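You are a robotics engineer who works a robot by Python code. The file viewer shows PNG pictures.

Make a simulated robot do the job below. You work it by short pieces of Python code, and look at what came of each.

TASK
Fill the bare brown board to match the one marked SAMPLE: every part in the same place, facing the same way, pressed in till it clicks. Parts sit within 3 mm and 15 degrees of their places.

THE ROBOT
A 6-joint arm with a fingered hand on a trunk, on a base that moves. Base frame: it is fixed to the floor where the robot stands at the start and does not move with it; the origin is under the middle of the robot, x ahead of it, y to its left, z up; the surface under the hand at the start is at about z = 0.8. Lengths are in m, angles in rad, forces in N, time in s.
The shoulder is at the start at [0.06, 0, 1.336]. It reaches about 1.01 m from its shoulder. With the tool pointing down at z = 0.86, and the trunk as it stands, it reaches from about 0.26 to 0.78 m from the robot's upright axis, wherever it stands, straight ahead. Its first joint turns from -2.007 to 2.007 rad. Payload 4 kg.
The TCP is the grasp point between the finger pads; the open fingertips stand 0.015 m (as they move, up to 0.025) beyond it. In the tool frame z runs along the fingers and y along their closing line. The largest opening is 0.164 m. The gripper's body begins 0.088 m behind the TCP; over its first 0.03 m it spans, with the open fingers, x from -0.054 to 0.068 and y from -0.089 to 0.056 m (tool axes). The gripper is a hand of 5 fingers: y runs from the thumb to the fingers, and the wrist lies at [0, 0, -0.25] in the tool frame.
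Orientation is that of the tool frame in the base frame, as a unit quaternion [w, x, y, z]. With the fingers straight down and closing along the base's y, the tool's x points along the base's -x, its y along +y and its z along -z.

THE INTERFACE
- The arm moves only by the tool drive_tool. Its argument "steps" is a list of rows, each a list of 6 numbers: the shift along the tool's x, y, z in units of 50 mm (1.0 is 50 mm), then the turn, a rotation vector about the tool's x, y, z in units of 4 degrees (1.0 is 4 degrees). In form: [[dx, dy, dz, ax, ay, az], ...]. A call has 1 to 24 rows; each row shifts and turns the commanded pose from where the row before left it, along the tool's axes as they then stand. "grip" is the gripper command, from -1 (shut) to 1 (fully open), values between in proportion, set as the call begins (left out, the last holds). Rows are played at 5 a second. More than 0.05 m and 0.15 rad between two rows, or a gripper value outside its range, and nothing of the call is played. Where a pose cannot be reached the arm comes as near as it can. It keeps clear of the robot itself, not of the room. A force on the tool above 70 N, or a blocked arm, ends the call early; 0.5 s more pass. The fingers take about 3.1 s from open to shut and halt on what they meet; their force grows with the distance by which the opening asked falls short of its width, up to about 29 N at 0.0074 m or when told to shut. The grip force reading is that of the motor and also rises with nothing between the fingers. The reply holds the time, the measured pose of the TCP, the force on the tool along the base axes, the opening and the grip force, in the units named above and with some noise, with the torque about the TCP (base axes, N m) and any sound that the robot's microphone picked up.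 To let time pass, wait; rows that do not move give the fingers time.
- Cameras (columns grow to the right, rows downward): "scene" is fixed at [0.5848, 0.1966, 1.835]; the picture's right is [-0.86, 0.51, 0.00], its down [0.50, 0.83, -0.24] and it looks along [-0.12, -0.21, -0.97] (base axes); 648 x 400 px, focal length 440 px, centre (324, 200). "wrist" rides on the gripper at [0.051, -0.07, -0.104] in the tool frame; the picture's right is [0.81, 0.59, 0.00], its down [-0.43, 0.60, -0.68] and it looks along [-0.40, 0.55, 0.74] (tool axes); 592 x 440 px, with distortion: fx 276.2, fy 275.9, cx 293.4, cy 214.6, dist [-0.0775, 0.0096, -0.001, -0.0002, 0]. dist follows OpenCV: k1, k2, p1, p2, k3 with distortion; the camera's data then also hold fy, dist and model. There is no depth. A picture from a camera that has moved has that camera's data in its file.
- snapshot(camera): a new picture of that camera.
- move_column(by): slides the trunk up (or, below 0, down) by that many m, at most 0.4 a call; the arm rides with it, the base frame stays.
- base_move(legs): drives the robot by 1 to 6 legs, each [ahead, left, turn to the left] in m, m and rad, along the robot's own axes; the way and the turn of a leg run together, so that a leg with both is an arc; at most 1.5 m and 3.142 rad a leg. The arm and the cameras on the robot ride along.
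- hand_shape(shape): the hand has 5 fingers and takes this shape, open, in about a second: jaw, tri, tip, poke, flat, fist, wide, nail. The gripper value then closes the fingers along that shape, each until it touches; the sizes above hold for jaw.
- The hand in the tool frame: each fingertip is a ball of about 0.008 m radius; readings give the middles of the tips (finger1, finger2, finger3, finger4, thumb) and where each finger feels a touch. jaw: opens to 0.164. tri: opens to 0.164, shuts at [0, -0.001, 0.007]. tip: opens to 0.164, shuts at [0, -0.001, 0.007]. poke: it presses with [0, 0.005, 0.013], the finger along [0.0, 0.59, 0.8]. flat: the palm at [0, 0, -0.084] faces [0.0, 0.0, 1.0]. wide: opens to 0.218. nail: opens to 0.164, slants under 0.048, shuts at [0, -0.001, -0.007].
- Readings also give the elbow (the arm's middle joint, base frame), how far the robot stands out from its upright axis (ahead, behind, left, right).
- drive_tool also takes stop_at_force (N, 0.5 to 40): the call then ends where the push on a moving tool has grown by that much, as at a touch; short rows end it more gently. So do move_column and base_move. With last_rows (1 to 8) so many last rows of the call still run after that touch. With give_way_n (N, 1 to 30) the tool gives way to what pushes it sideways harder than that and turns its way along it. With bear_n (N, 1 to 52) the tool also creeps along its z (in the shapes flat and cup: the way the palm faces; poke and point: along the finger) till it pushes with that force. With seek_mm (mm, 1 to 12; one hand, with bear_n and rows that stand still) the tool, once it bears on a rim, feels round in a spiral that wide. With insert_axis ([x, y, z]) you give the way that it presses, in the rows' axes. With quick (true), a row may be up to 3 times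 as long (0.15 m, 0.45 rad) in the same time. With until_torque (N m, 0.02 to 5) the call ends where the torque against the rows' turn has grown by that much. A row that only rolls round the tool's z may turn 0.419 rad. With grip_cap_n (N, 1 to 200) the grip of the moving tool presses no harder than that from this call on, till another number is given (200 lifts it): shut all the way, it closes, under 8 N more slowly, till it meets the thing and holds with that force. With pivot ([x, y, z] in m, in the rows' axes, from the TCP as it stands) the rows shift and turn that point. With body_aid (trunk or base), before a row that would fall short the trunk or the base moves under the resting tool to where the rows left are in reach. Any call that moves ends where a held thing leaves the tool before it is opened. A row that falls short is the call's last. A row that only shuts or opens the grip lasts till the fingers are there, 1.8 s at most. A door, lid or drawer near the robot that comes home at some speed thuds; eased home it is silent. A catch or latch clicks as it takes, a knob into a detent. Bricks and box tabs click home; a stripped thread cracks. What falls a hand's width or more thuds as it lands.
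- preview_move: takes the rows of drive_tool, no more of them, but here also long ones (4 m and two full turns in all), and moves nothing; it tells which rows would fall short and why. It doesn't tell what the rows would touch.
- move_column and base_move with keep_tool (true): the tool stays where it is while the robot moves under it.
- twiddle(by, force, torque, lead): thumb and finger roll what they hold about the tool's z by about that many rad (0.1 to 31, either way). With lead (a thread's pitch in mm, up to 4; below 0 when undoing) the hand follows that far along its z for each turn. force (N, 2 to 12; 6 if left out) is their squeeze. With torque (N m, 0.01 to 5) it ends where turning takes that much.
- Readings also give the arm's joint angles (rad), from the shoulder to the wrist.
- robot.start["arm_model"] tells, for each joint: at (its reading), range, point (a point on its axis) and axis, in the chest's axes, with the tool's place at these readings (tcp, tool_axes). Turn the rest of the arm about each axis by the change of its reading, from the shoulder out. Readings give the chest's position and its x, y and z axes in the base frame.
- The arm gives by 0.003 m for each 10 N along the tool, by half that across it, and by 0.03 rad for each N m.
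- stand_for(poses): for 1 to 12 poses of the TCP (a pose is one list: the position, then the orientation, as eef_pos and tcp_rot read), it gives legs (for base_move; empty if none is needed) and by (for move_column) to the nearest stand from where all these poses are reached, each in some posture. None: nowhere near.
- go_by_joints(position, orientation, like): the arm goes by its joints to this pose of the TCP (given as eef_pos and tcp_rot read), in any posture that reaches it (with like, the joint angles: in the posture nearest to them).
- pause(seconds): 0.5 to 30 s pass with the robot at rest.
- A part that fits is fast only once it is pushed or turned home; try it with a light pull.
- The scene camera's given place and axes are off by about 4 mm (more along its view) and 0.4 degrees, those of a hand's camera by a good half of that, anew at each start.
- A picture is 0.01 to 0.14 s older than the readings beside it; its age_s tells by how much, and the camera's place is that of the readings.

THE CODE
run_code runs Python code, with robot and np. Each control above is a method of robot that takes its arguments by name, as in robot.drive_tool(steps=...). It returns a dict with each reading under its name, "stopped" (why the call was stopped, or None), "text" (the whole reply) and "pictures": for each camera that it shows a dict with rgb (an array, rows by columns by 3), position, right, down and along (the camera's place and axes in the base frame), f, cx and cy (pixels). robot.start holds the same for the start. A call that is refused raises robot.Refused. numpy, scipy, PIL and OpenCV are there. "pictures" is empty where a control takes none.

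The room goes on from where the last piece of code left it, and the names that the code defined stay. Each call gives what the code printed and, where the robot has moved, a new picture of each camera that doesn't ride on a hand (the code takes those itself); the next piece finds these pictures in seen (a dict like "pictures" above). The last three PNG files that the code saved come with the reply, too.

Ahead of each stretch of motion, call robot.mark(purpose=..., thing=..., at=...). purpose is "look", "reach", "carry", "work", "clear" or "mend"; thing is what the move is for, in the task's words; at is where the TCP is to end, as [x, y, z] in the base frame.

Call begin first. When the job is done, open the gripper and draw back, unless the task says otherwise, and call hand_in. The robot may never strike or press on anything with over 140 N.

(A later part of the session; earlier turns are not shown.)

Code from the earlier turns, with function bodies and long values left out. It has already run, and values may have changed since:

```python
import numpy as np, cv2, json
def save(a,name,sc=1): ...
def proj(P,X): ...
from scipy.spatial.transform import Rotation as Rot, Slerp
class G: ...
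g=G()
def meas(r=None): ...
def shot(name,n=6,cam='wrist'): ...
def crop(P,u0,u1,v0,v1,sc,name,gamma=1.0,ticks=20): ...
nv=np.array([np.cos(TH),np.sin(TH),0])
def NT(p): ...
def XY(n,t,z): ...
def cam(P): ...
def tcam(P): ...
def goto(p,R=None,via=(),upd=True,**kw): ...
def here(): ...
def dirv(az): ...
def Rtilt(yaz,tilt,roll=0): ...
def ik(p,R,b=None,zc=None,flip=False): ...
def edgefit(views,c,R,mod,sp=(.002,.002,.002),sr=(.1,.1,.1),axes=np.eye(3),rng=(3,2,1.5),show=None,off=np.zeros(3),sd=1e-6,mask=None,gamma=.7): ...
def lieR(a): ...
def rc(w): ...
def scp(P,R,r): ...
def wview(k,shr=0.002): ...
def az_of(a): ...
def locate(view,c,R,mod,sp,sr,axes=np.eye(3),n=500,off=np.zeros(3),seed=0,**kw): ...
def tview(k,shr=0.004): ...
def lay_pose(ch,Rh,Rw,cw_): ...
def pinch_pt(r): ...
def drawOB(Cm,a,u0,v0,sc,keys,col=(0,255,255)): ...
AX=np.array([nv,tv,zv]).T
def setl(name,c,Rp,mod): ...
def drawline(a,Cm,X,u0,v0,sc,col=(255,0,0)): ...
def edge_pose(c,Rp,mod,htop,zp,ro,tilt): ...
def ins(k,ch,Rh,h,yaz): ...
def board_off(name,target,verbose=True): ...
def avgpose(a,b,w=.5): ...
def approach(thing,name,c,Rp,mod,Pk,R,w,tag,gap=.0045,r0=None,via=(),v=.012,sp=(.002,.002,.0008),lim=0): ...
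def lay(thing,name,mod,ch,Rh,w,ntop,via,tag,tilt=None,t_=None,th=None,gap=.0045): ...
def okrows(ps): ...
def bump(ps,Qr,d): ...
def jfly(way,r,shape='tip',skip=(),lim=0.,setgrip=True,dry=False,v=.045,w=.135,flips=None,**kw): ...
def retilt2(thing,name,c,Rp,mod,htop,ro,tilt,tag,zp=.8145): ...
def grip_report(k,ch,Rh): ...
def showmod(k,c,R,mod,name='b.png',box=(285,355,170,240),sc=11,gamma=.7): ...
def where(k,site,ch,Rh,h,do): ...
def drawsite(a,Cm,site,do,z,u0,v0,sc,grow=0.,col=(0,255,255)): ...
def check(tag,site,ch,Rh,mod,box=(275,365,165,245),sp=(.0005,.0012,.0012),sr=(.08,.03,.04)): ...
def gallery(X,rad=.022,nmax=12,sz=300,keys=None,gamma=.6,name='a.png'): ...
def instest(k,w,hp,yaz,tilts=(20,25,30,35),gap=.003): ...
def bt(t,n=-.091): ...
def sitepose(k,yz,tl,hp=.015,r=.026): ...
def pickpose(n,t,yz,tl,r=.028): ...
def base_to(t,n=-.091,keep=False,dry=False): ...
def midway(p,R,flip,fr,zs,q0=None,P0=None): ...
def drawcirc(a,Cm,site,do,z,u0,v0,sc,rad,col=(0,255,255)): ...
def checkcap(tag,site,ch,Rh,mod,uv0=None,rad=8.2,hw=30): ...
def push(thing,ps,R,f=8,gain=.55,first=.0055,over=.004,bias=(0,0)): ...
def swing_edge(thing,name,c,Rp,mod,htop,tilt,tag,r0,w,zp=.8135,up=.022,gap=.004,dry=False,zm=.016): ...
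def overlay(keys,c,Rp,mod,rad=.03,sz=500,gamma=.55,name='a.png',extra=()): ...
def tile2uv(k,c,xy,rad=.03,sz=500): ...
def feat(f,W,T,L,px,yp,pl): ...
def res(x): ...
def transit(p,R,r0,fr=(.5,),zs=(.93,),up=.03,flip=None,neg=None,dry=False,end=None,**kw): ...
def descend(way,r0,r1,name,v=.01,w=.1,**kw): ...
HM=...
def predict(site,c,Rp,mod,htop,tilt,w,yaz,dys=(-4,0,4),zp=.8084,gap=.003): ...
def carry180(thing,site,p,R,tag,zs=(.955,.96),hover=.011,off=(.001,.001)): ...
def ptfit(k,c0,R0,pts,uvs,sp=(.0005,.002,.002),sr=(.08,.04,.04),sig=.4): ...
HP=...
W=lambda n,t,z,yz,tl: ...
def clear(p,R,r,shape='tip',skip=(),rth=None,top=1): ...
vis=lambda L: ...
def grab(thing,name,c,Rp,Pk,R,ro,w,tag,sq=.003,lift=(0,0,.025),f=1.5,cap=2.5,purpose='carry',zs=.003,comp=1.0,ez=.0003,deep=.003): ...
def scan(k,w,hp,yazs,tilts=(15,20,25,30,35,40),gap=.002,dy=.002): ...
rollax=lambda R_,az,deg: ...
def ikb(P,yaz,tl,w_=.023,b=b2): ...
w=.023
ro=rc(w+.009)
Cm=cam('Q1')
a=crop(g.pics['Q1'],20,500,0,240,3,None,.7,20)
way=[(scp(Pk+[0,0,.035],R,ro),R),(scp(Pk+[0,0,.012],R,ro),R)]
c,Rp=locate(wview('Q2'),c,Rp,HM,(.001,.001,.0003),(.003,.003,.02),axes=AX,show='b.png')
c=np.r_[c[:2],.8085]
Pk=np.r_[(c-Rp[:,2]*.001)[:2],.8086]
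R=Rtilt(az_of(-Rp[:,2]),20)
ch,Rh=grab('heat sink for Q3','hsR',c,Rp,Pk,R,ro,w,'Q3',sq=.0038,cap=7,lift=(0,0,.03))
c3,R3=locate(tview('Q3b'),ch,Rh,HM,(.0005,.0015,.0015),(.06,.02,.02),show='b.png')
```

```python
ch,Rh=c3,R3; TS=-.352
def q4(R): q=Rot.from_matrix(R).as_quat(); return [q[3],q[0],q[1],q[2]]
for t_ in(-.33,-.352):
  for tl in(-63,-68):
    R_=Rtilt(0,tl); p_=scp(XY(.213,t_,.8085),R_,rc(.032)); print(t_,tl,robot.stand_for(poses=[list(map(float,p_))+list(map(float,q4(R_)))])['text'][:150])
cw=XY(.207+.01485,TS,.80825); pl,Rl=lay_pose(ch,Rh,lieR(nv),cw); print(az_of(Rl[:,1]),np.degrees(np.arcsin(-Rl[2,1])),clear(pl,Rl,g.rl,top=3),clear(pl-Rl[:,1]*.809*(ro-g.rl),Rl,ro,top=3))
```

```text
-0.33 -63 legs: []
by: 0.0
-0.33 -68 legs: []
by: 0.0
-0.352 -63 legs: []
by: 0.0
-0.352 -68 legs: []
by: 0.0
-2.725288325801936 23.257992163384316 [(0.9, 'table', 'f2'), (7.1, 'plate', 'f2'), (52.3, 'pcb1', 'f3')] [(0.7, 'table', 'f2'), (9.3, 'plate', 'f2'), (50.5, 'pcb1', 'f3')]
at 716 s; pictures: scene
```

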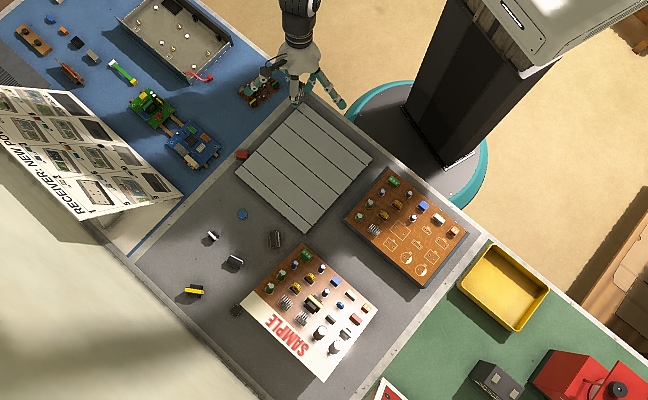

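```python
Rl=Rtilt(az_of(Rl[:,1]),22)
wm,fm=midway(pl+[0,0,.025],Rl,False,(.33,.66),(.848,.846))
c,Rp,ro=lay('heat sink for Q3','hsR',HM,ch,Rh,w,.207,wm,'Q4',tilt=22)
```

```text
[ 0.57  1.23  0.    1.91  1.11  0.38 -0.14]
[ 0.45  1.24  0.    1.85  0.33  0.39 -0.08]
lay yaz -2.7 tilt 23.3 roll -1.8
clearance 7.5 ('table', 'f2') 19 / 20
t 720.5 ntz [ 0.2033 -0.3512  0.8298] err [-0.1  0.6 -0.1] deg [-0.2 -0.1 -0.2] F [0.9, 0.5, 0.3] w 0.0426 gf 0.0 stop 
    touch: [-, [0.0117, 0.0236, 0.0067], [-0.0118, 0.0241, 0.0073], -, -]
t 721.9 ntz [ 0.2034 -0.353   0.8252] err [ 0.7 -1.7 -4.6] deg [-0.2 -0.1 -0.4] F [1.3, -1.0, 0.5] w 0.0424 gf 0.0 stop stopped in row 4: the force on the tool changed by as much a
    touch: [-, [0.0119, 0.0228, 0.0064], [-0.0121, 0.0236, 0.0066], -, -]
vs plan [ 0.2 -1.2  0.3]
t 723.4 ntz [ 0.1999 -0.3524  0.8278] err [ 1.2  0.8 -0.4] deg [-0.3  0.  -0.3] F [0.2, -0.4, -1.0] w 0.0526 gf 0.0 stop 
    mean force: [0.03, -0.29, -0.16]
    touch: [-, [0.0116, 0.0277, 0.0061], [-0.0115, 0.0284, 0.0071], -, -]
t 724.5 ntz [ 0.195  -0.3526  0.8295] err [ 0.1  0.  -0.2] deg [-0.3  0.  -0.3] F [-0.4, 0.1, -0.7] w 0.0644 gf 0.1 stop 
    mean force: [-0.2, 0.01, -0.43]
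x of f2,f3 [ 24.4 -24.5] free
coarse [-1.3 -0.3  0.6] [ 0.1  0.1 -1.7] 21.8
fit d [-0.8  0.6  1.2] rot [-0.2 -0.  -0.4] sd [0.1 0.2 0.4] [0.3 0.3 0.3] n 131 rms 0.51 dims [23.  16.5 29.7]
[ 0.2201 -0.3529  0.81  ] -2.05046533366401
at 725 s; pictures: scene, a.png, b.png
```

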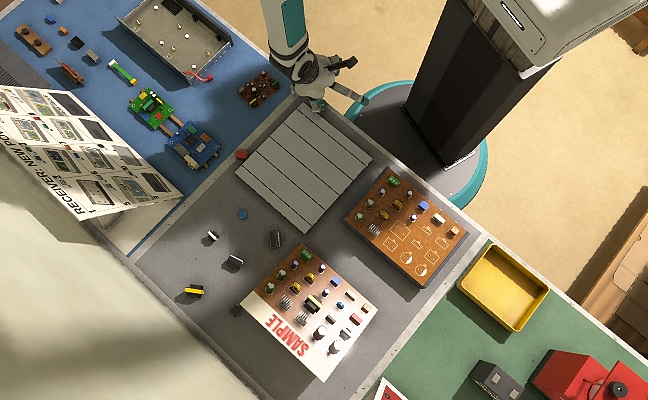

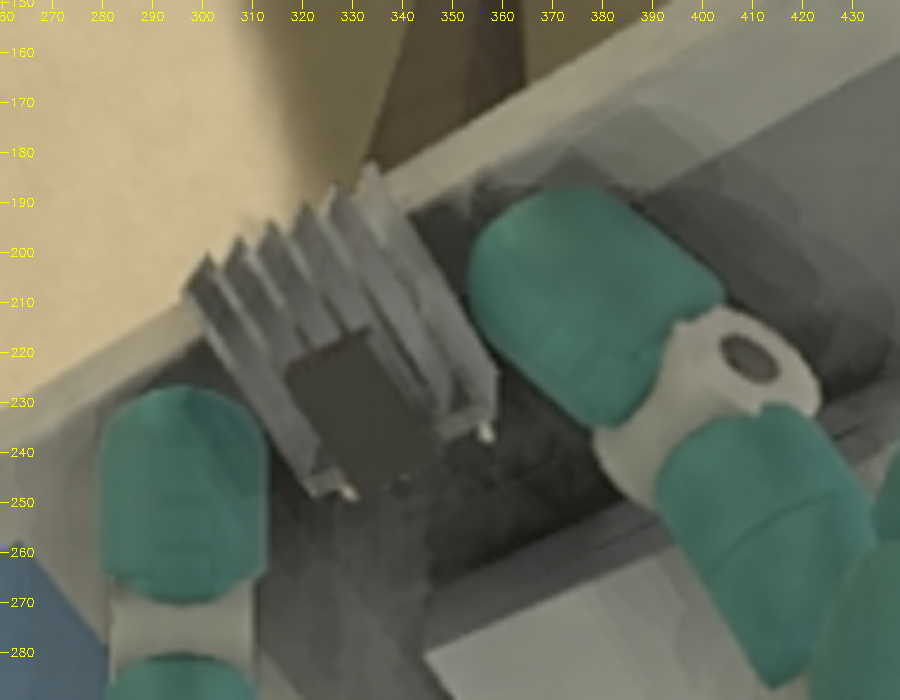

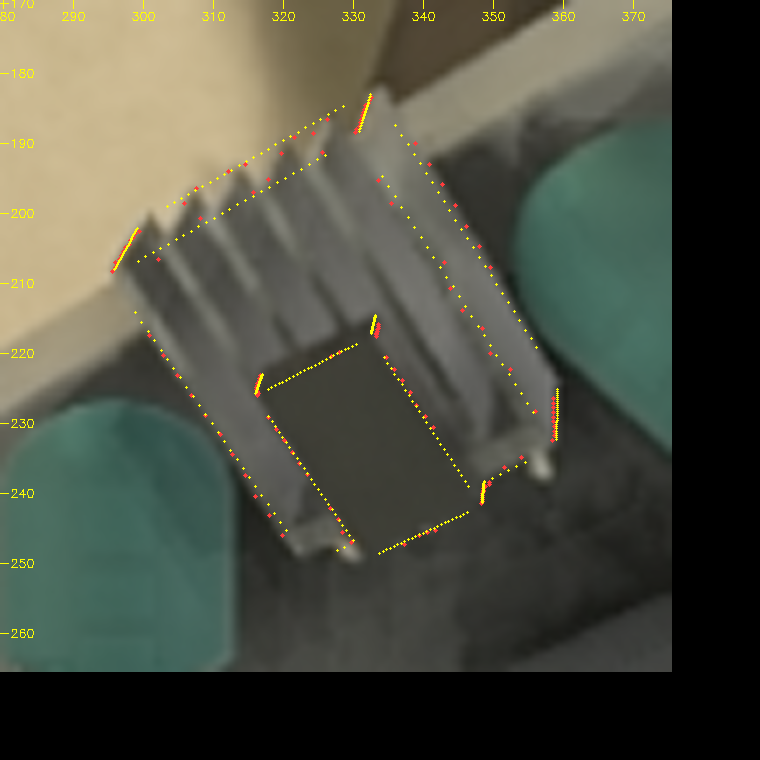

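```python
edge=np.array([XY(.215,t_,.8) for t_ in np.linspace(-.41,-.29,20)])
c=np.r_[(c+XY(-.0003,.0003,0))[:2],.8085]; setl('hsR',c,Rp,HM)
predict('Q3',c,Rp,HM,.006,-62,w,180,dys=(-4,0,4),gap=.002)
print(HP)
```

```text
ins yaz 177.8 tilt 27.9 roll -4.0 pinch h 23.7
  dy -4 [([1.95, 0.31, -0.5, -2.99], 0.01), ([1.95, -2.83, 0.5, 0.15], 0.03)] [(4.4, 'bQ4', 'f2'), (12.0, 'bQ4c', 'f2')] [(2.2, 'bQ4', 'f2'), (9.9, 'bQ4c', 'f2')] edge [(-1.3, 'table', 'f2'), (37.1, 'plate', 'f2')]
ins yaz 179.9 tilt 28.0 roll 0.0 pinch h 23.7
  dy 0 [([1.93, 0.49, -0.48, 3.13], -0.13), ([1.93, -2.65, 0.48, -0.01], 0.21)] [(4.7, 'bQ4', 'f2'), (13.4, 'bQ4c', 'f2')] [(2.4, 'bQ4', 'f2'), (11.7, 'bQ4c', 'f2')] edge [(-0.9, 'table', 'f2'), (38.4, 'plate', 'f2')]
ins yaz -178.0 tilt 27.9 roll 4.0 pinch h 23.7
  dy 4 [([1.91, 0.68, -0.47, 2.95], 0.05), ([1.91, -2.46, 0.47, -0.19], 0.41)] [(5.1, 'bQ4', 'f2'), (15.0, 'bQ4c', 'f2')] [(3.0, 'bQ4', 'f2'), (12.9, 'bQ4c', 'f2')] edge [(-0.9, 'table', 'f3'), (38.5, 'plate', 'f3')]
[[ 0.0111 -0.0083  0.0149]
 [ 0.0111  0.0037  0.0149]
 [-0.0111 -0.0083  0.0149]
 [-0.0111  0.0037  0.0149]
 [-0.0118 -0.0083 -0.0149]
 [ 0.0052  0.0083  0.0019]
 [-0.0052  0.0083  0.0019]]
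at 725 s; pictures: none, as the robot has not moved
```

```python
c,Rp=retilt2('heat sink for Q3','hsR',c,Rp,HM,.006,ro,-62,'Q5')
```

```text
clearance 2.6 ('table', 'f3') 3 / 14
t 728.7 ntz [ 0.1892 -0.3504  0.7876] err [-0.4  1.  -1. ] deg [ 0.2 -0.1 -0.1] F [0.4, 0.1, -0.2] w 0.0646 gf 0.1 stop 
[1.246, 1.841, 0.0, 1.744, -1.304, -1.157, -0.487]
coarse [0.1 0.4 0.1] [ 0.2 -0.3  0. ] 26.6
fit d [ 2.5 -0.4  0.5] rot [ 0.3 -1.8  0.7] sd [0.7 0.2 0.1] [0.3 0.4 0.3] n 101 rms 0.57 dims [23.  16.5 29.7]
[ 0.2224 -0.3526  0.8091] -1.3169887152702036 [ 0.2109 -0.3512  0.8135] [[0.0239, 0.0326, 0.0063], [-0.0245, 0.0322, 0.0064]]
at 729 s; pictures: scene, b.png, a.png
```

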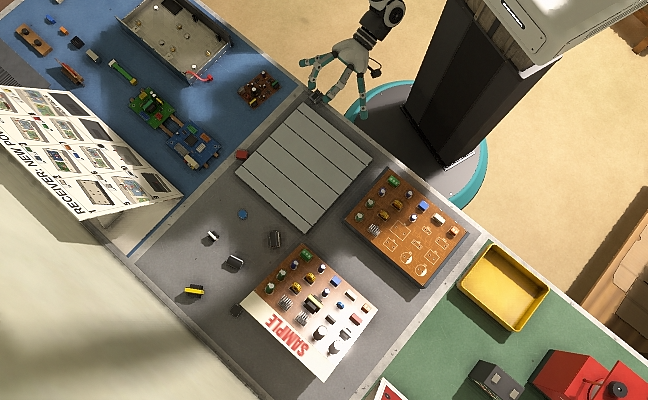

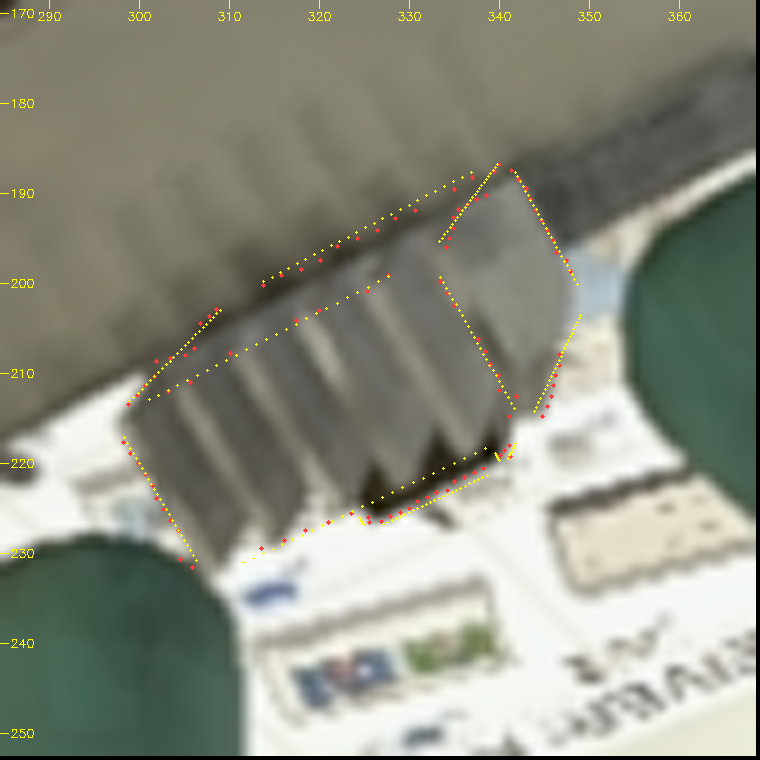

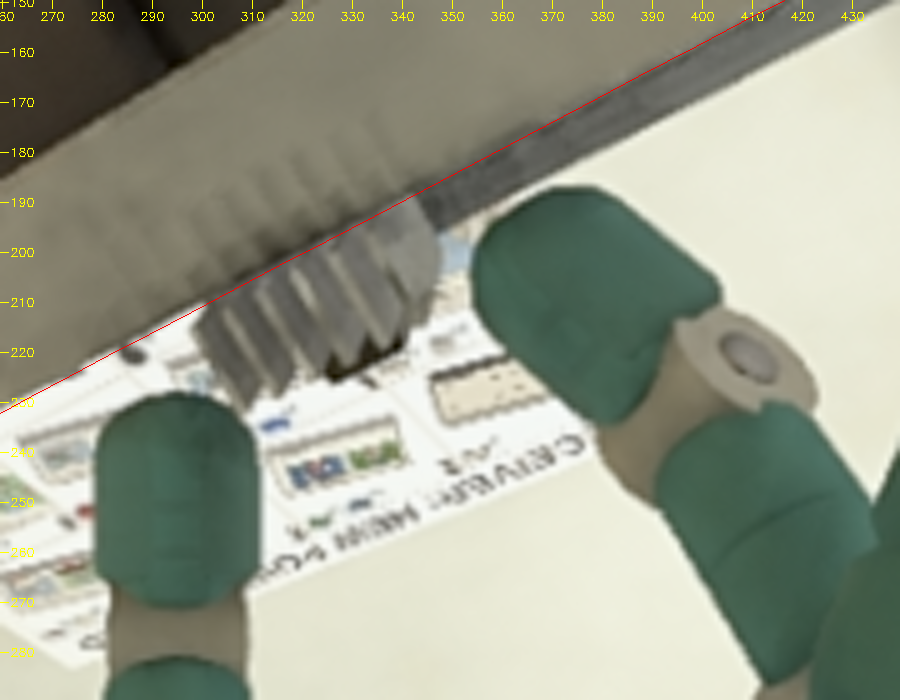

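```python
c=XY(.2206,-.3524,.8085); Rp=lieR(dirv(-1.7)); setl('hsR',c,Rp,HM)
Pk,R,p=edge_pose(c,Rp,HM,.006,.8082,ro,-62); R=Rtilt(-1.7+2,-62)
robot.mark(purpose='reach',thing='heat sink for Q3',at=list(scp(Pk,R,rc(w))))
ch,Rh=grab('heat sink for Q3','hsR',c,Rp,Pk,R,ro,w,'Q6',sq=.005,cap=18,lift=(-.002,0,.025)); g.rf=g.rl
save(crop(g.pics['Q6b'],280,360,170,250,11,None,.7,5),'b.png')
```

```text
t 729.7 ntz [ 0.1901 -0.3526  0.7863] err [ 0.1 -0.3  1. ] deg [ 0.1 -0.2 -0. ] F [1.6, 0.1, -0.4] w 0.0646 gf 0.1 stop 
t 731.0 ntz [ 0.1933 -0.3531  0.7893] err [ 1.  -0.6 -0.6] deg [ 0.1 -0.2 -0. ] F [-0.3, -0.2, -0.4] w 0.053 gf 0.1 stop 
    mean force: [-0.26, 0.39, 0.09]
t 732.4 ntz [ 0.193  -0.3522  0.7859] err [-0.6  0.8 -3.4] deg [ 0.2 -0.1  0.1] F [0.3, -0.5, -0.8] w 0.0529 gf 0.0 stop stopped in row 5: the force on the tool changed by as much a
pinch pt [ 0.2122 -0.3521  0.8072] want [ 0.2118 -0.3521  0.8082]
t 733.7 ntz [ 0.1949 -0.3532  0.7928] err [-0.1 -1.1  2.2] deg [ 0.3 -0.4  0.1] F [3.4, 0.7, 8.9] w 0.0418 gf 0.1 stop 
    mean force: [1.91, 0.36, 4.86]
    touch: [-, [0.0159, 0.0178, 0.0085], [-0.0157, 0.0179, 0.0088], -, -]
t 735.3 ntz [ 0.1926 -0.3517  0.8155] err [-0.8  0.2 -0.1] deg [ 0.   0.1 -0. ] F [0.4, 0.5, -1.2] w 0.0415 gf 0.1 stop 
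    touch: [-, [0.0121, 0.0245, 0.0075], [-0.012, 0.0233, 0.0074], -, -]
[[0.0179, 0.0231, 0.007], [-0.0179, 0.0227, 0.0068]] [0.0008, -0.0282, 0.0052]
at 735 s; pictures: scene, a.png, b.png
```

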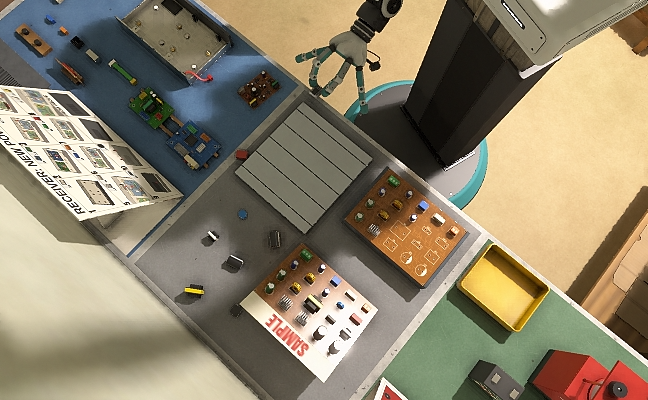

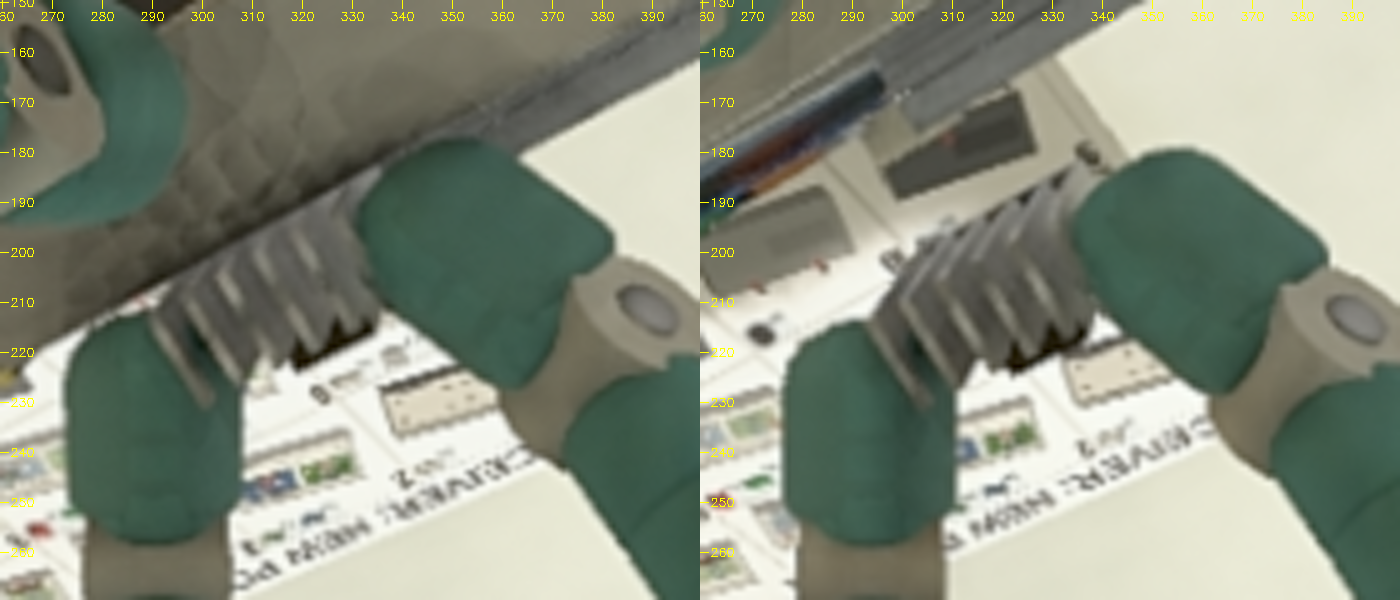

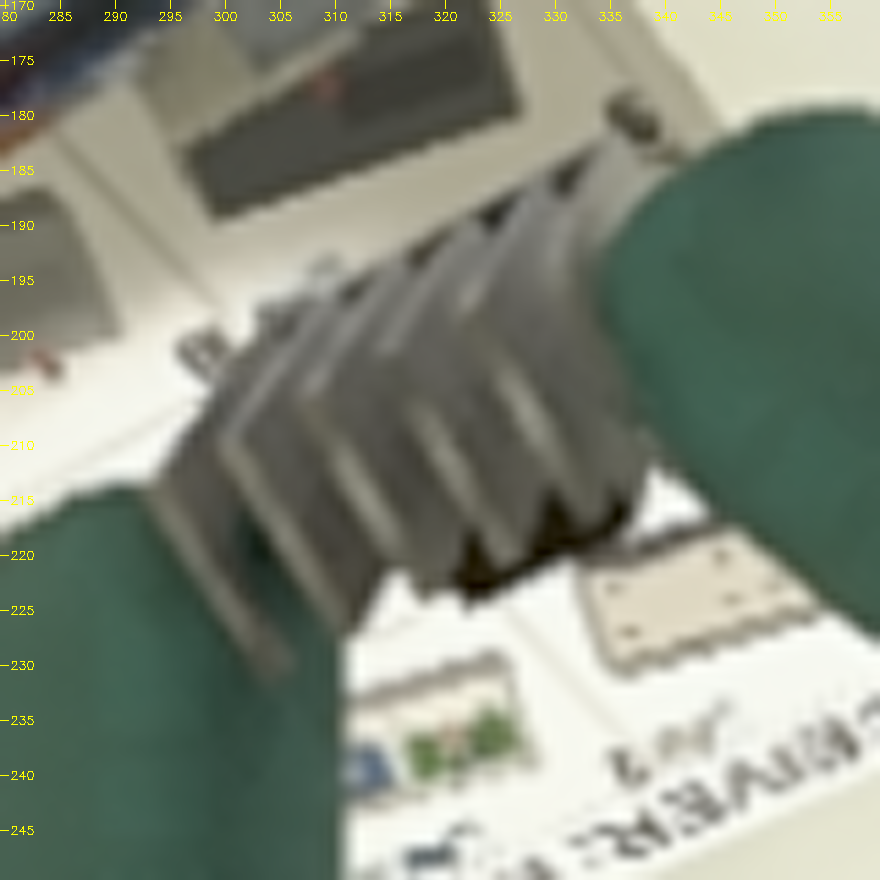

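```python
Cm=tcam('Q6b'); print(proj(Cm,ch+HP@Rh.T).round(1))
uvs=np.array([(293.3,213.3),(304.8,231.3),(329.6,193.6),(338.3,211.5),(336.3,181.2),(322,224.7),(336.8,218.3)])
c1,R1=ptfit('Q6b',ch,Rh,HP,uvs); grip_report('Q6b',c1,R1)
c2,R2=edgefit([tview('Q6b')],c1,R1,HM,sp=(.0005,.0015,.0015),sr=(.06,.03,.03),rng=(1.5,1.25),show='b.png'); grip_report('Q6b',c2,R2)
for cc,RR in((c1,R1),(c2,R2)):
    p,R=ins('Q3',cc,RR,.0297,180); r1=rc(w+.0042); print(NT(p),'chip az',az_of((R@RR)[:,1]),clear(p,R,g.rf,top=2),clear(p-R[:,1]*.809*(r1-g.rf),R,r1,top=2),ik(p,R,flip=True).round(2))
showmod('Q6b',c1,R1,HM,'a.png',box=(280,360,170,250))
```

```text
[[291.9 209.6]
 [303.5 228.3]
 [327.7 189.9]
 [339.5 209.9]
 [335.2 178. ]
 [320.8 222.4]
 [336.5 214.4]]
res [ 0.2 -1.6 -0.1 -1.  -3.6 -0.7  3.8  3.4 -0.7  1.  -0.3  1.1  0.9 -2.5 -0.6  0.7 -0.6 -0.2  0.  -0.3 -1.1] [-0.3  1.4 -1.2] [-0.8  0.1 -0.6] -0.021
balls in part frame (mm) [[-17.3, 0.1, 8.9], [18.5, -0.5, 8.3]]
fit d [ 0.3 -0.7 -0.6] rot [ 0.7 -0.6 -0.1] sd [0.2 0.4 0.5] [0.4 0.5 0.4] n 86 rms 0.45 dims [23.  16.5 29.7]
balls in part frame (mm) [[-17.0, 0.4, 8.2], [18.8, -0.5, 7.2]]
ins yaz -179.7 tilt 28.3 roll 1.6 pinch h 23.4
[0.4188 0.0301 0.8854] chip az 180.0 [(6.8, 'bQ4', 'f2'), (15.5, 'bQ4c', 'f2')] [(3.0, 'bQ4', 'f2'), (12.7, 'bQ4c', 'f2')] [-0.81  1.2   0.    1.92 -2.57  0.48 -0.07]
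ins yaz -179.9 tilt 27.6 roll 2.0 pinch h 22.5
[0.4189 0.0304 0.8843] chip az 180.0 [(7.3, 'bQ4', 'f2'), (14.9, 'holder', 'f3')] [(3.5, 'bQ4', 'f2'), (12.6, 'bQ4c', 'f2')] [-0.81  1.2   0.    1.91 -2.53  0.46 -0.11]
at 735 s; pictures: b.png, a.png
```

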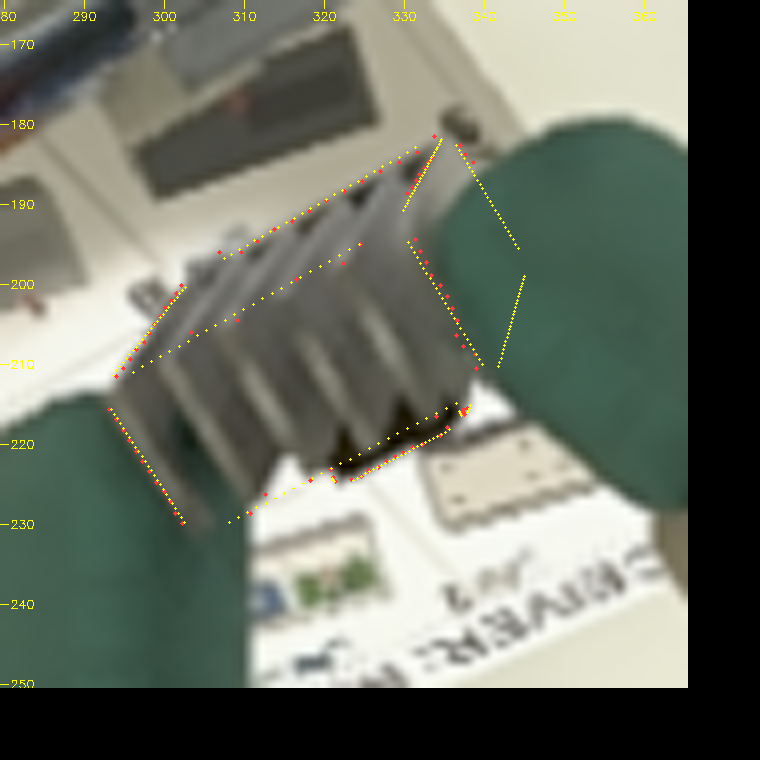

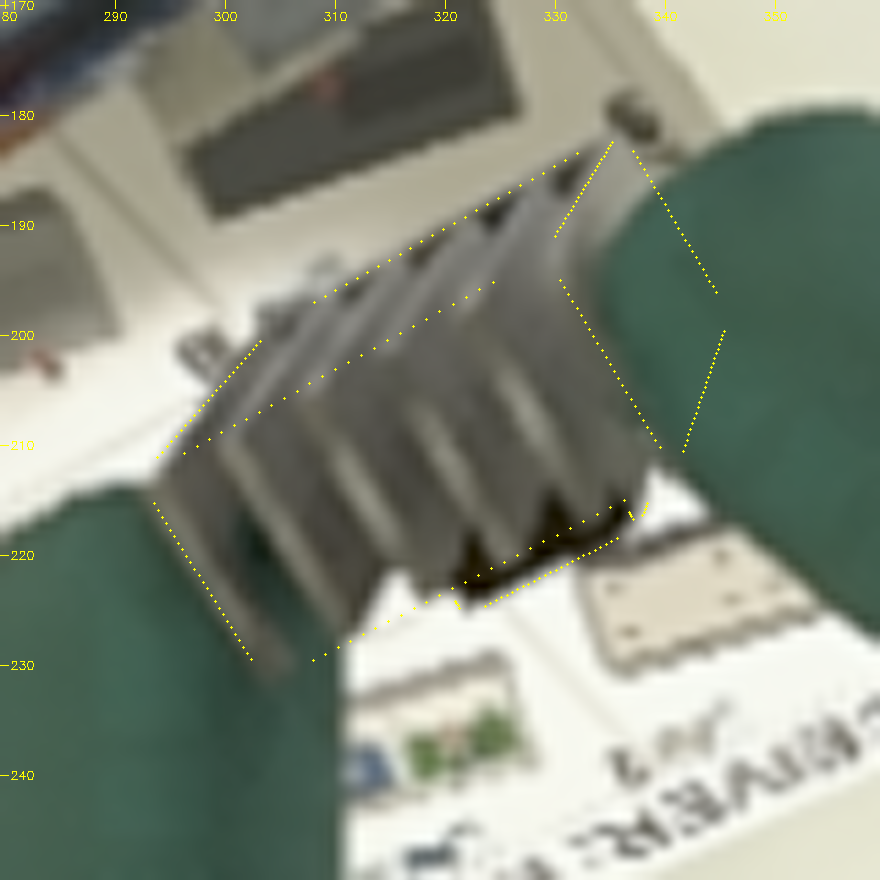

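```python
ch=(c1+c2)/2; Rh=Rot.from_matrix([R1,R2]).mean().as_matrix(); p,R=ins('Q3',ch,Rh,.0297,180)
r,do=carry180('heat sink for Q3','Q3',p,R,'Q7',off=(0,0))
```

```text
ins yaz -179.8 tilt 27.9 roll 1.8 pinch h 23.0
[ 0.4   1.04  0.    2.17 -1.74 -0.58 -0.34]
[-0.51  0.88  0.    2.15 -2.24  0.07 -0.19]
clearance 20.3 ('table', 'th') 0 / 26
bump [0.007 0.014]
t 742.5 ntz [0.4184 0.0303 0.9253] err [-0.5 -0.2  0.5] deg [-0.1 -0.1  0.1] F [0.4, 0.6, -1.4] w 0.0413 gf 0.0 stop 
    touch: [-, [0.012, 0.0222, 0.005], [-0.0125, 0.0229, 0.0072], -, -]
[-0.822, 1.079, 0.0, 2.028, -2.522, 0.463, -0.11]
t 744.0 ntz [0.4196 0.0301 0.8959] err [0.7 0.  0.1] deg [-0.1 -0.1  0.1] F [0.1, 0.7, -0.1] w 0.0406 gf 0.0 stop 
    touch: [-, [0.0115, 0.0228, 0.0057], [-0.0122, 0.0234, 0.0067], -, -]
board offset mm [2.23 2.57] [('C2', -1, [2.4, 2.9]), ('T8', 1, [2.2, 2.1]), ('C2', 1, [2.2, 3.0]), ('C1', -1, [2.0, 2.7]), ('V12', -1, [2.3, 2.4]), ('L6', -1, [2.2, 2.3]), ('V12', 1, [2.3, 2.5]), ('C1', 1, [2.0, 2.7]), ('L6', 1, [2.1, 2.1])]
[[0.0169, 0.0229, 0.007], [-0.0166, 0.023, 0.0065]] [-0.82, 1.164, 0.0, 1.969, -2.553, 0.483, -0.077]
at 744 s; pictures: scene, a.png
```

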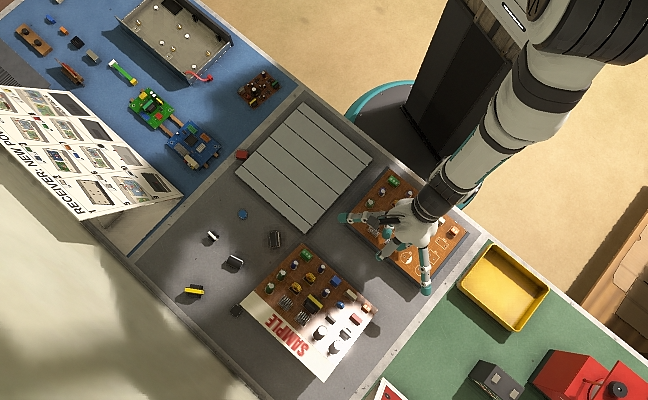

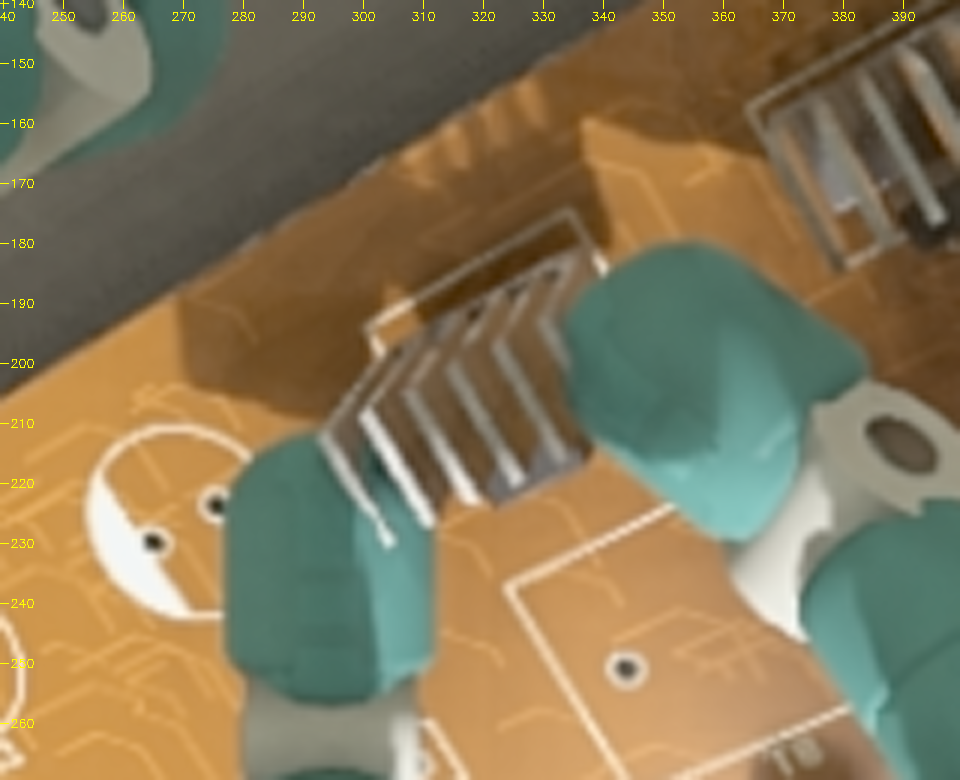

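```python
where('Q7','Q3',ch,Rh,.0297,do)
c3,R3=edgefit([tview('Q7')],ch,Rh,HM,sp=(.0005,.001,.001),sr=(.04,.02,.02),rng=(1.5,1.25),show='b.png'); where('Q7','Q3',c3,R3,.0297,do)
a=crop(g.pics['Q7'],280,360,165,245,11,None,.8,5); Cm=cam('Q7'); drawsite(a,Cm,'Q3',do,0,280,165,11,.0018); save(a,'a.png')
```

```text
base [-1.5 -2.9 11.1] pins [-1.5 -2.9  7.1] lean n,t [0.  0.1] yaw 0.3
fit d [-0.1  0.3  1.3] rot [1.1 2.4 0.1] sd [0.2 0.4 0.5] [0.3 0.4 0.4] n 81 rms 0.36 dims [23.  16.5 29.7]
base [-0.9 -3.4  9.9] pins [-0.8 -3.6  5.9] lean n,t [-1.1  2.2] yaw -0.9
at 744 s; pictures: b.png, a.png
```

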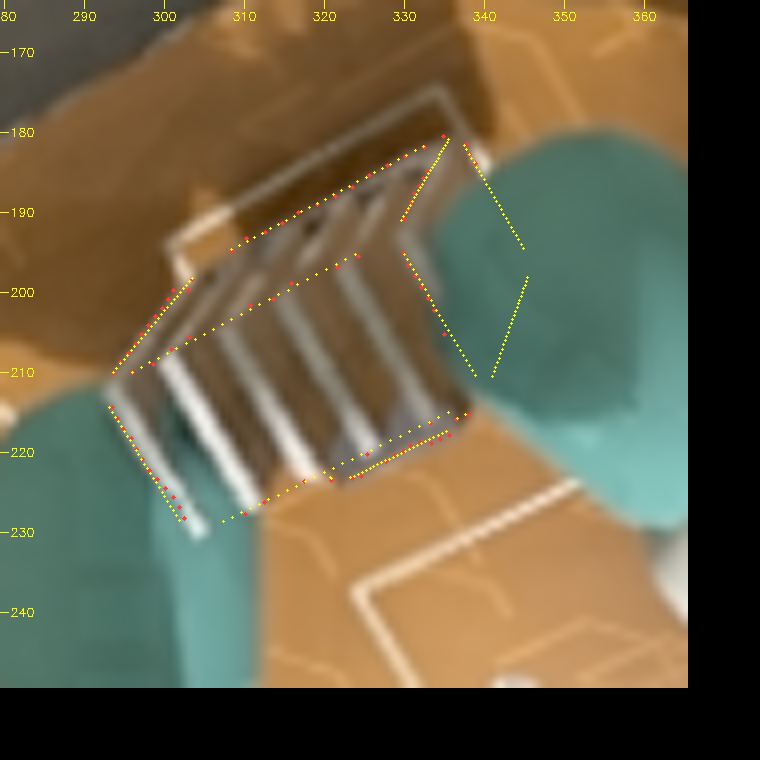

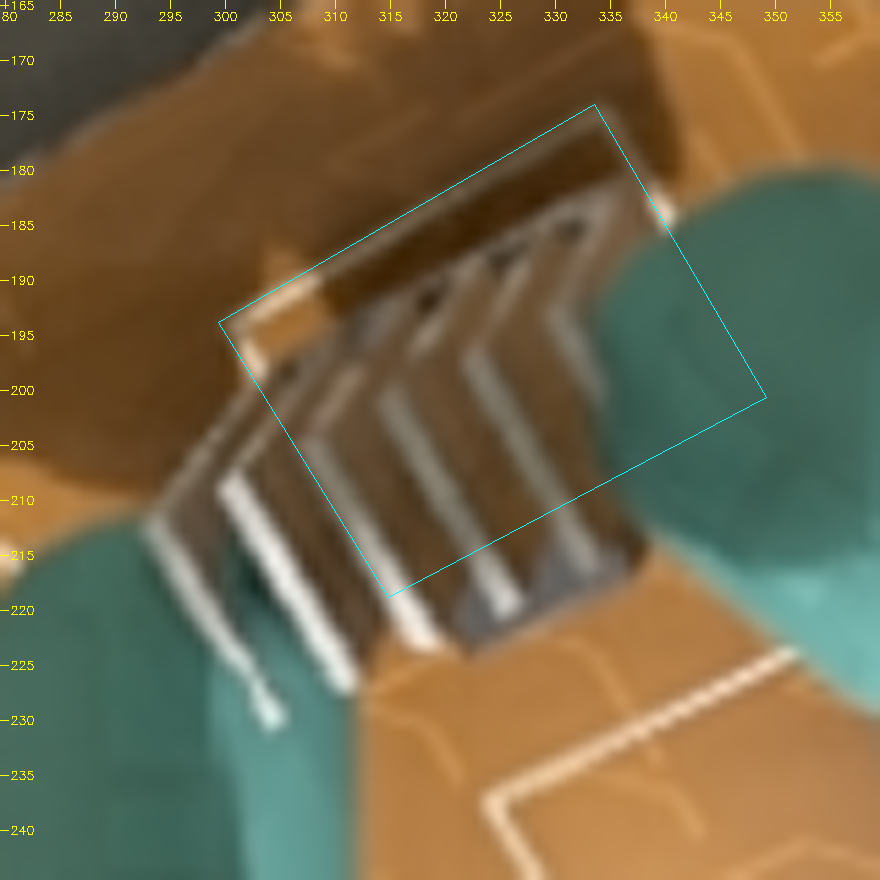

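```python
c3,R3=avgpose((ch,Rh),(c3,R3),.6)
ps=here()-XY(-.0012,-.0032,.0104)
r=goto(ps+XY(0,-.0007,.0062),R,v=.002,stop_at_force=2.5)
P=shot('Q8',6); do=board_off('Q8','Q3')
c4,R4=edgefit([tview('Q8')],c3,R3,HM,sp=(.0005,.001,.001),sr=(.03,.015,.015),rng=(1.5,1.25),show='b.png'); where('Q8','Q3',c4,R4,.0297,do); where('Q8','Q3',c3,R3,.0297,do)
a=crop(g.pics['Q8'],280,360,165,245,11,None,.8,5); Cm=cam('Q8'); drawsite(a,Cm,'Q3',do,0,280,165,11,.0018); save(a,'a.png')
```

```text
t 745.5 ntz [0.421  0.0322 0.8921] err [ 0.3 -0.2  0.4] deg [-0.1 -0.1  0.1] F [0.6, -0.5, -0.1] w 0.0409 gf 0.1 stop 
    touch: [-, [0.0127, 0.0229, 0.0065], [-0.0115, 0.023, 0.0067], -, -]
board offset mm [2.14 1.02] [('T8', 1, [2.2, 1.0]), ('D7', -1, [1.8, 0.6]), ('C1', -1, [2.1, 1.4]), ('V12', -1, [2.4, 1.2]), ('L6', -1, [2.3, 1.2]), ('V12', 1, [2.4, 1.3]), ('C1', 1, [2.1, 1.2]), ('L6', 1, [2.1, 0.7])]
fit d [ 0.2 -1.2 -1.2] rot [-0.1 -2.8 -0.4] sd [0.2 0.4 0.5] [0.3 0.5 0.4] n 78 rms 0.38 dims [23.  16.5 29.7]
base [0.8 0.9 8.2] pins [0.8 0.9 4.2] lean n,t [-0.4 -0.8] yaw 1.1
base [0.3 0.4 6.6] pins [0.4 0.3 2.6] lean n,t [-0.6  1.5] yaw -0.5
at 746 s; pictures: scene, b.png, a.png
```

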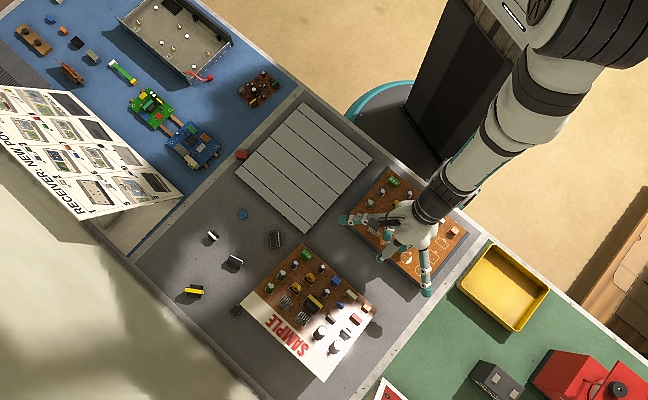

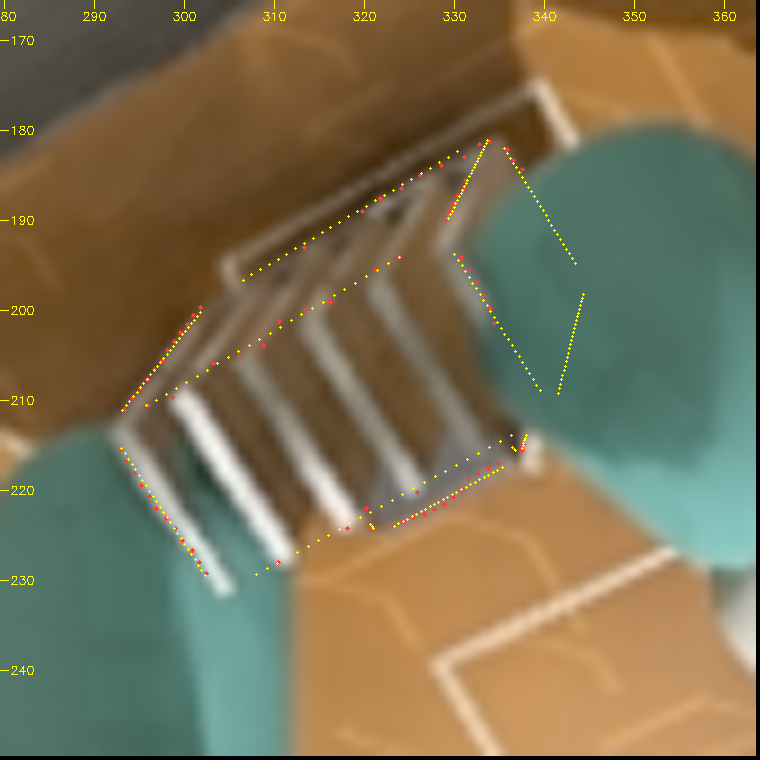

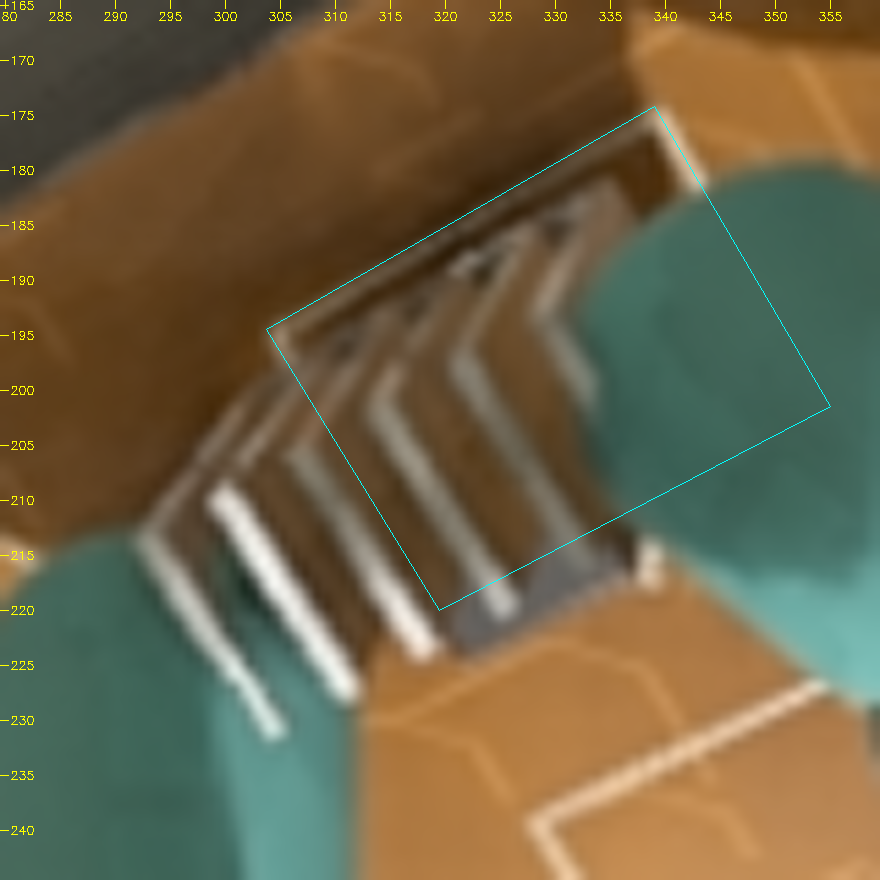

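```python
ps=here()-XY(.0005,.0005,.0072)
r=push('heat sink for Q3',ps,R,2.5,over=-.0005,gain=.6,first=.0045)
P=shot('Q9',6); do=board_off('Q9','Q3',False)
c5,R5=edgefit([tview('Q9')],*avgpose((c3,R3),(c4,R4)),HM,sp=(.0005,.001,.001),sr=(.03,.015,.015),rng=(1.5,1.25),show='b.png'); where('Q9','Q3',c5,R5,.0297,do)
a=crop(g.pics['Q9'],280,360,165,245,11,None,.8,5); Cm=cam('Q9'); drawsite(a,Cm,'Q3',do,0,280,165,11,.0018); save(a,'a.png')
```

```text
t 747.1 ntz [0.4204 0.0319 0.8873] err [-0.1 -0.1  1.9] deg [-0.1  0.   0.1] F [0.0, -0.1, 1.9] w 0.0412 gf 0.1 stop 
    touch: [-, [0.0122, 0.0225, 0.006], [-0.0111, 0.0222, 0.0062], -, -]
    heard: snap
vs seat (n,t,z mm) [-0.1  0.2  2.4] SNAP
fit d [ 0.4 -0.6 -0.8] rot [-0.3  0.   0.1] sd [0.3 0.4 0.5] [0.3 0.4 0.4] n 84 rms 0.43 dims [23.  16.5 29.7]
base [ 0.1 -1.5  3.6] pins [ 0.1 -1.5 -0.4] lean n,t [-0.1  0.2] yaw 0.1
at 747 s; pictures: scene, b.png, a.png
```

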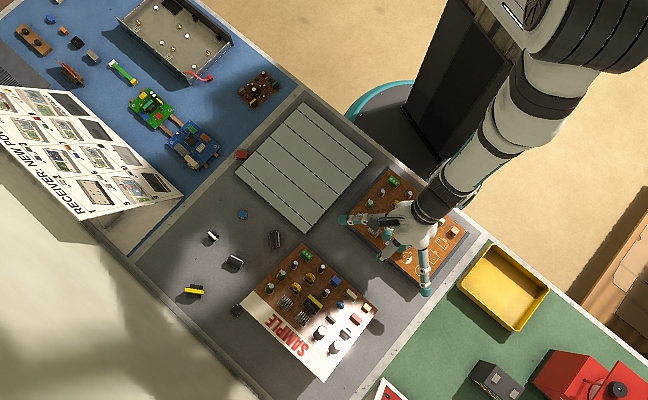

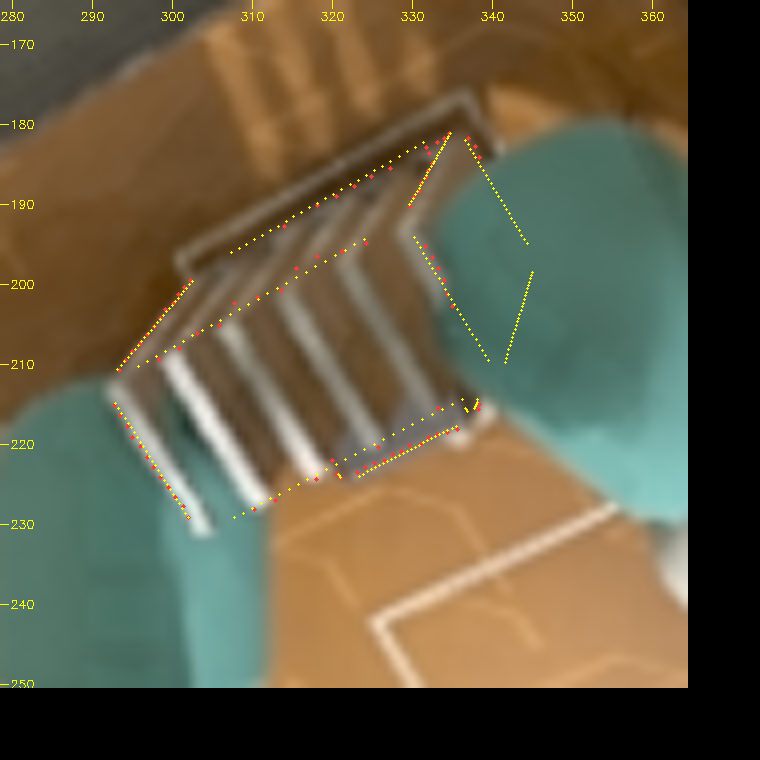

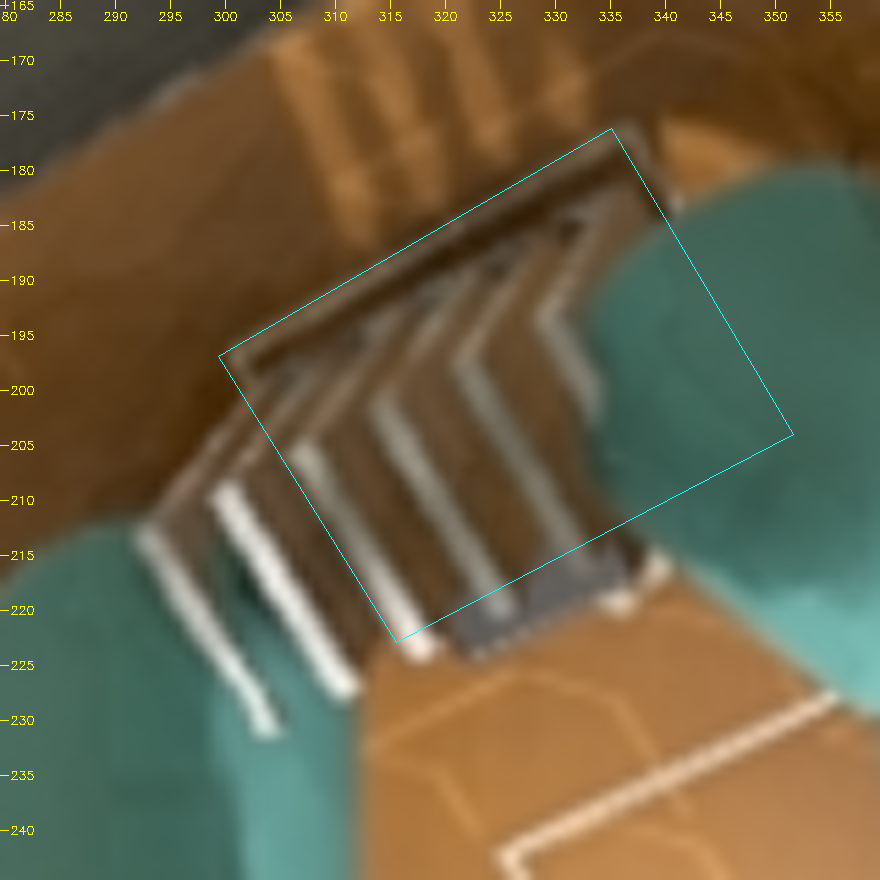

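```python
z0=meas()[0][2]; robot.mark(purpose='work',thing='heat sink for Q3',at=list(ps))
r=goto(here()-[0,0,.006],R,v=.0015,stop_at_force=5,upd=False); g.R=R
print('sank',(z0-meas()[0][2])*1e3,'snap' in r['text'])
P=shot('Q10',6); do=board_off('Q10','Q3',False)
c5,R5=edgefit([tview('Q10')],c5,R5,HM,sp=(.0005,.001,.001),sr=(.03,.015,.015),rng=(1.5,1.25)); where('Q10','Q3',c5,R5,.0297,do)
a=np.hstack([crop(g.pics[k],280,360,165,245,9,None,.8,5) for k in('Q9','Q10')]); save(a,'a.png')
```

```text
t 748.3 ntz [0.4206 0.032  0.8869] err [0.1 0.  1.5] deg [-0.1  0.   0.1] F [0.5, 0.1, 3.4] w 0.041 gf 0.1 stop stopped in row 3: the force on the tool changed by as much a
    touch: [-, [0.0118, 0.0229, 0.0056], [-0.0116, 0.023, 0.007], -, -]
sank 0.39999999999995595 False
fit d [ 0.4 -0.2  0.3] rot [ 1.7  2.1 -1.1] sd [0.3 0.4 0.5] [0.3 0.7 0.5] n 81 rms 0.41 dims [23.  16.5 29.7]
base [ 1.1 -2.6  3.1] pins [ 1.2 -2.8 -0.9] lean n,t [-1.7  2.6] yaw 0.2
at 748 s; pictures: scene, a.png
```

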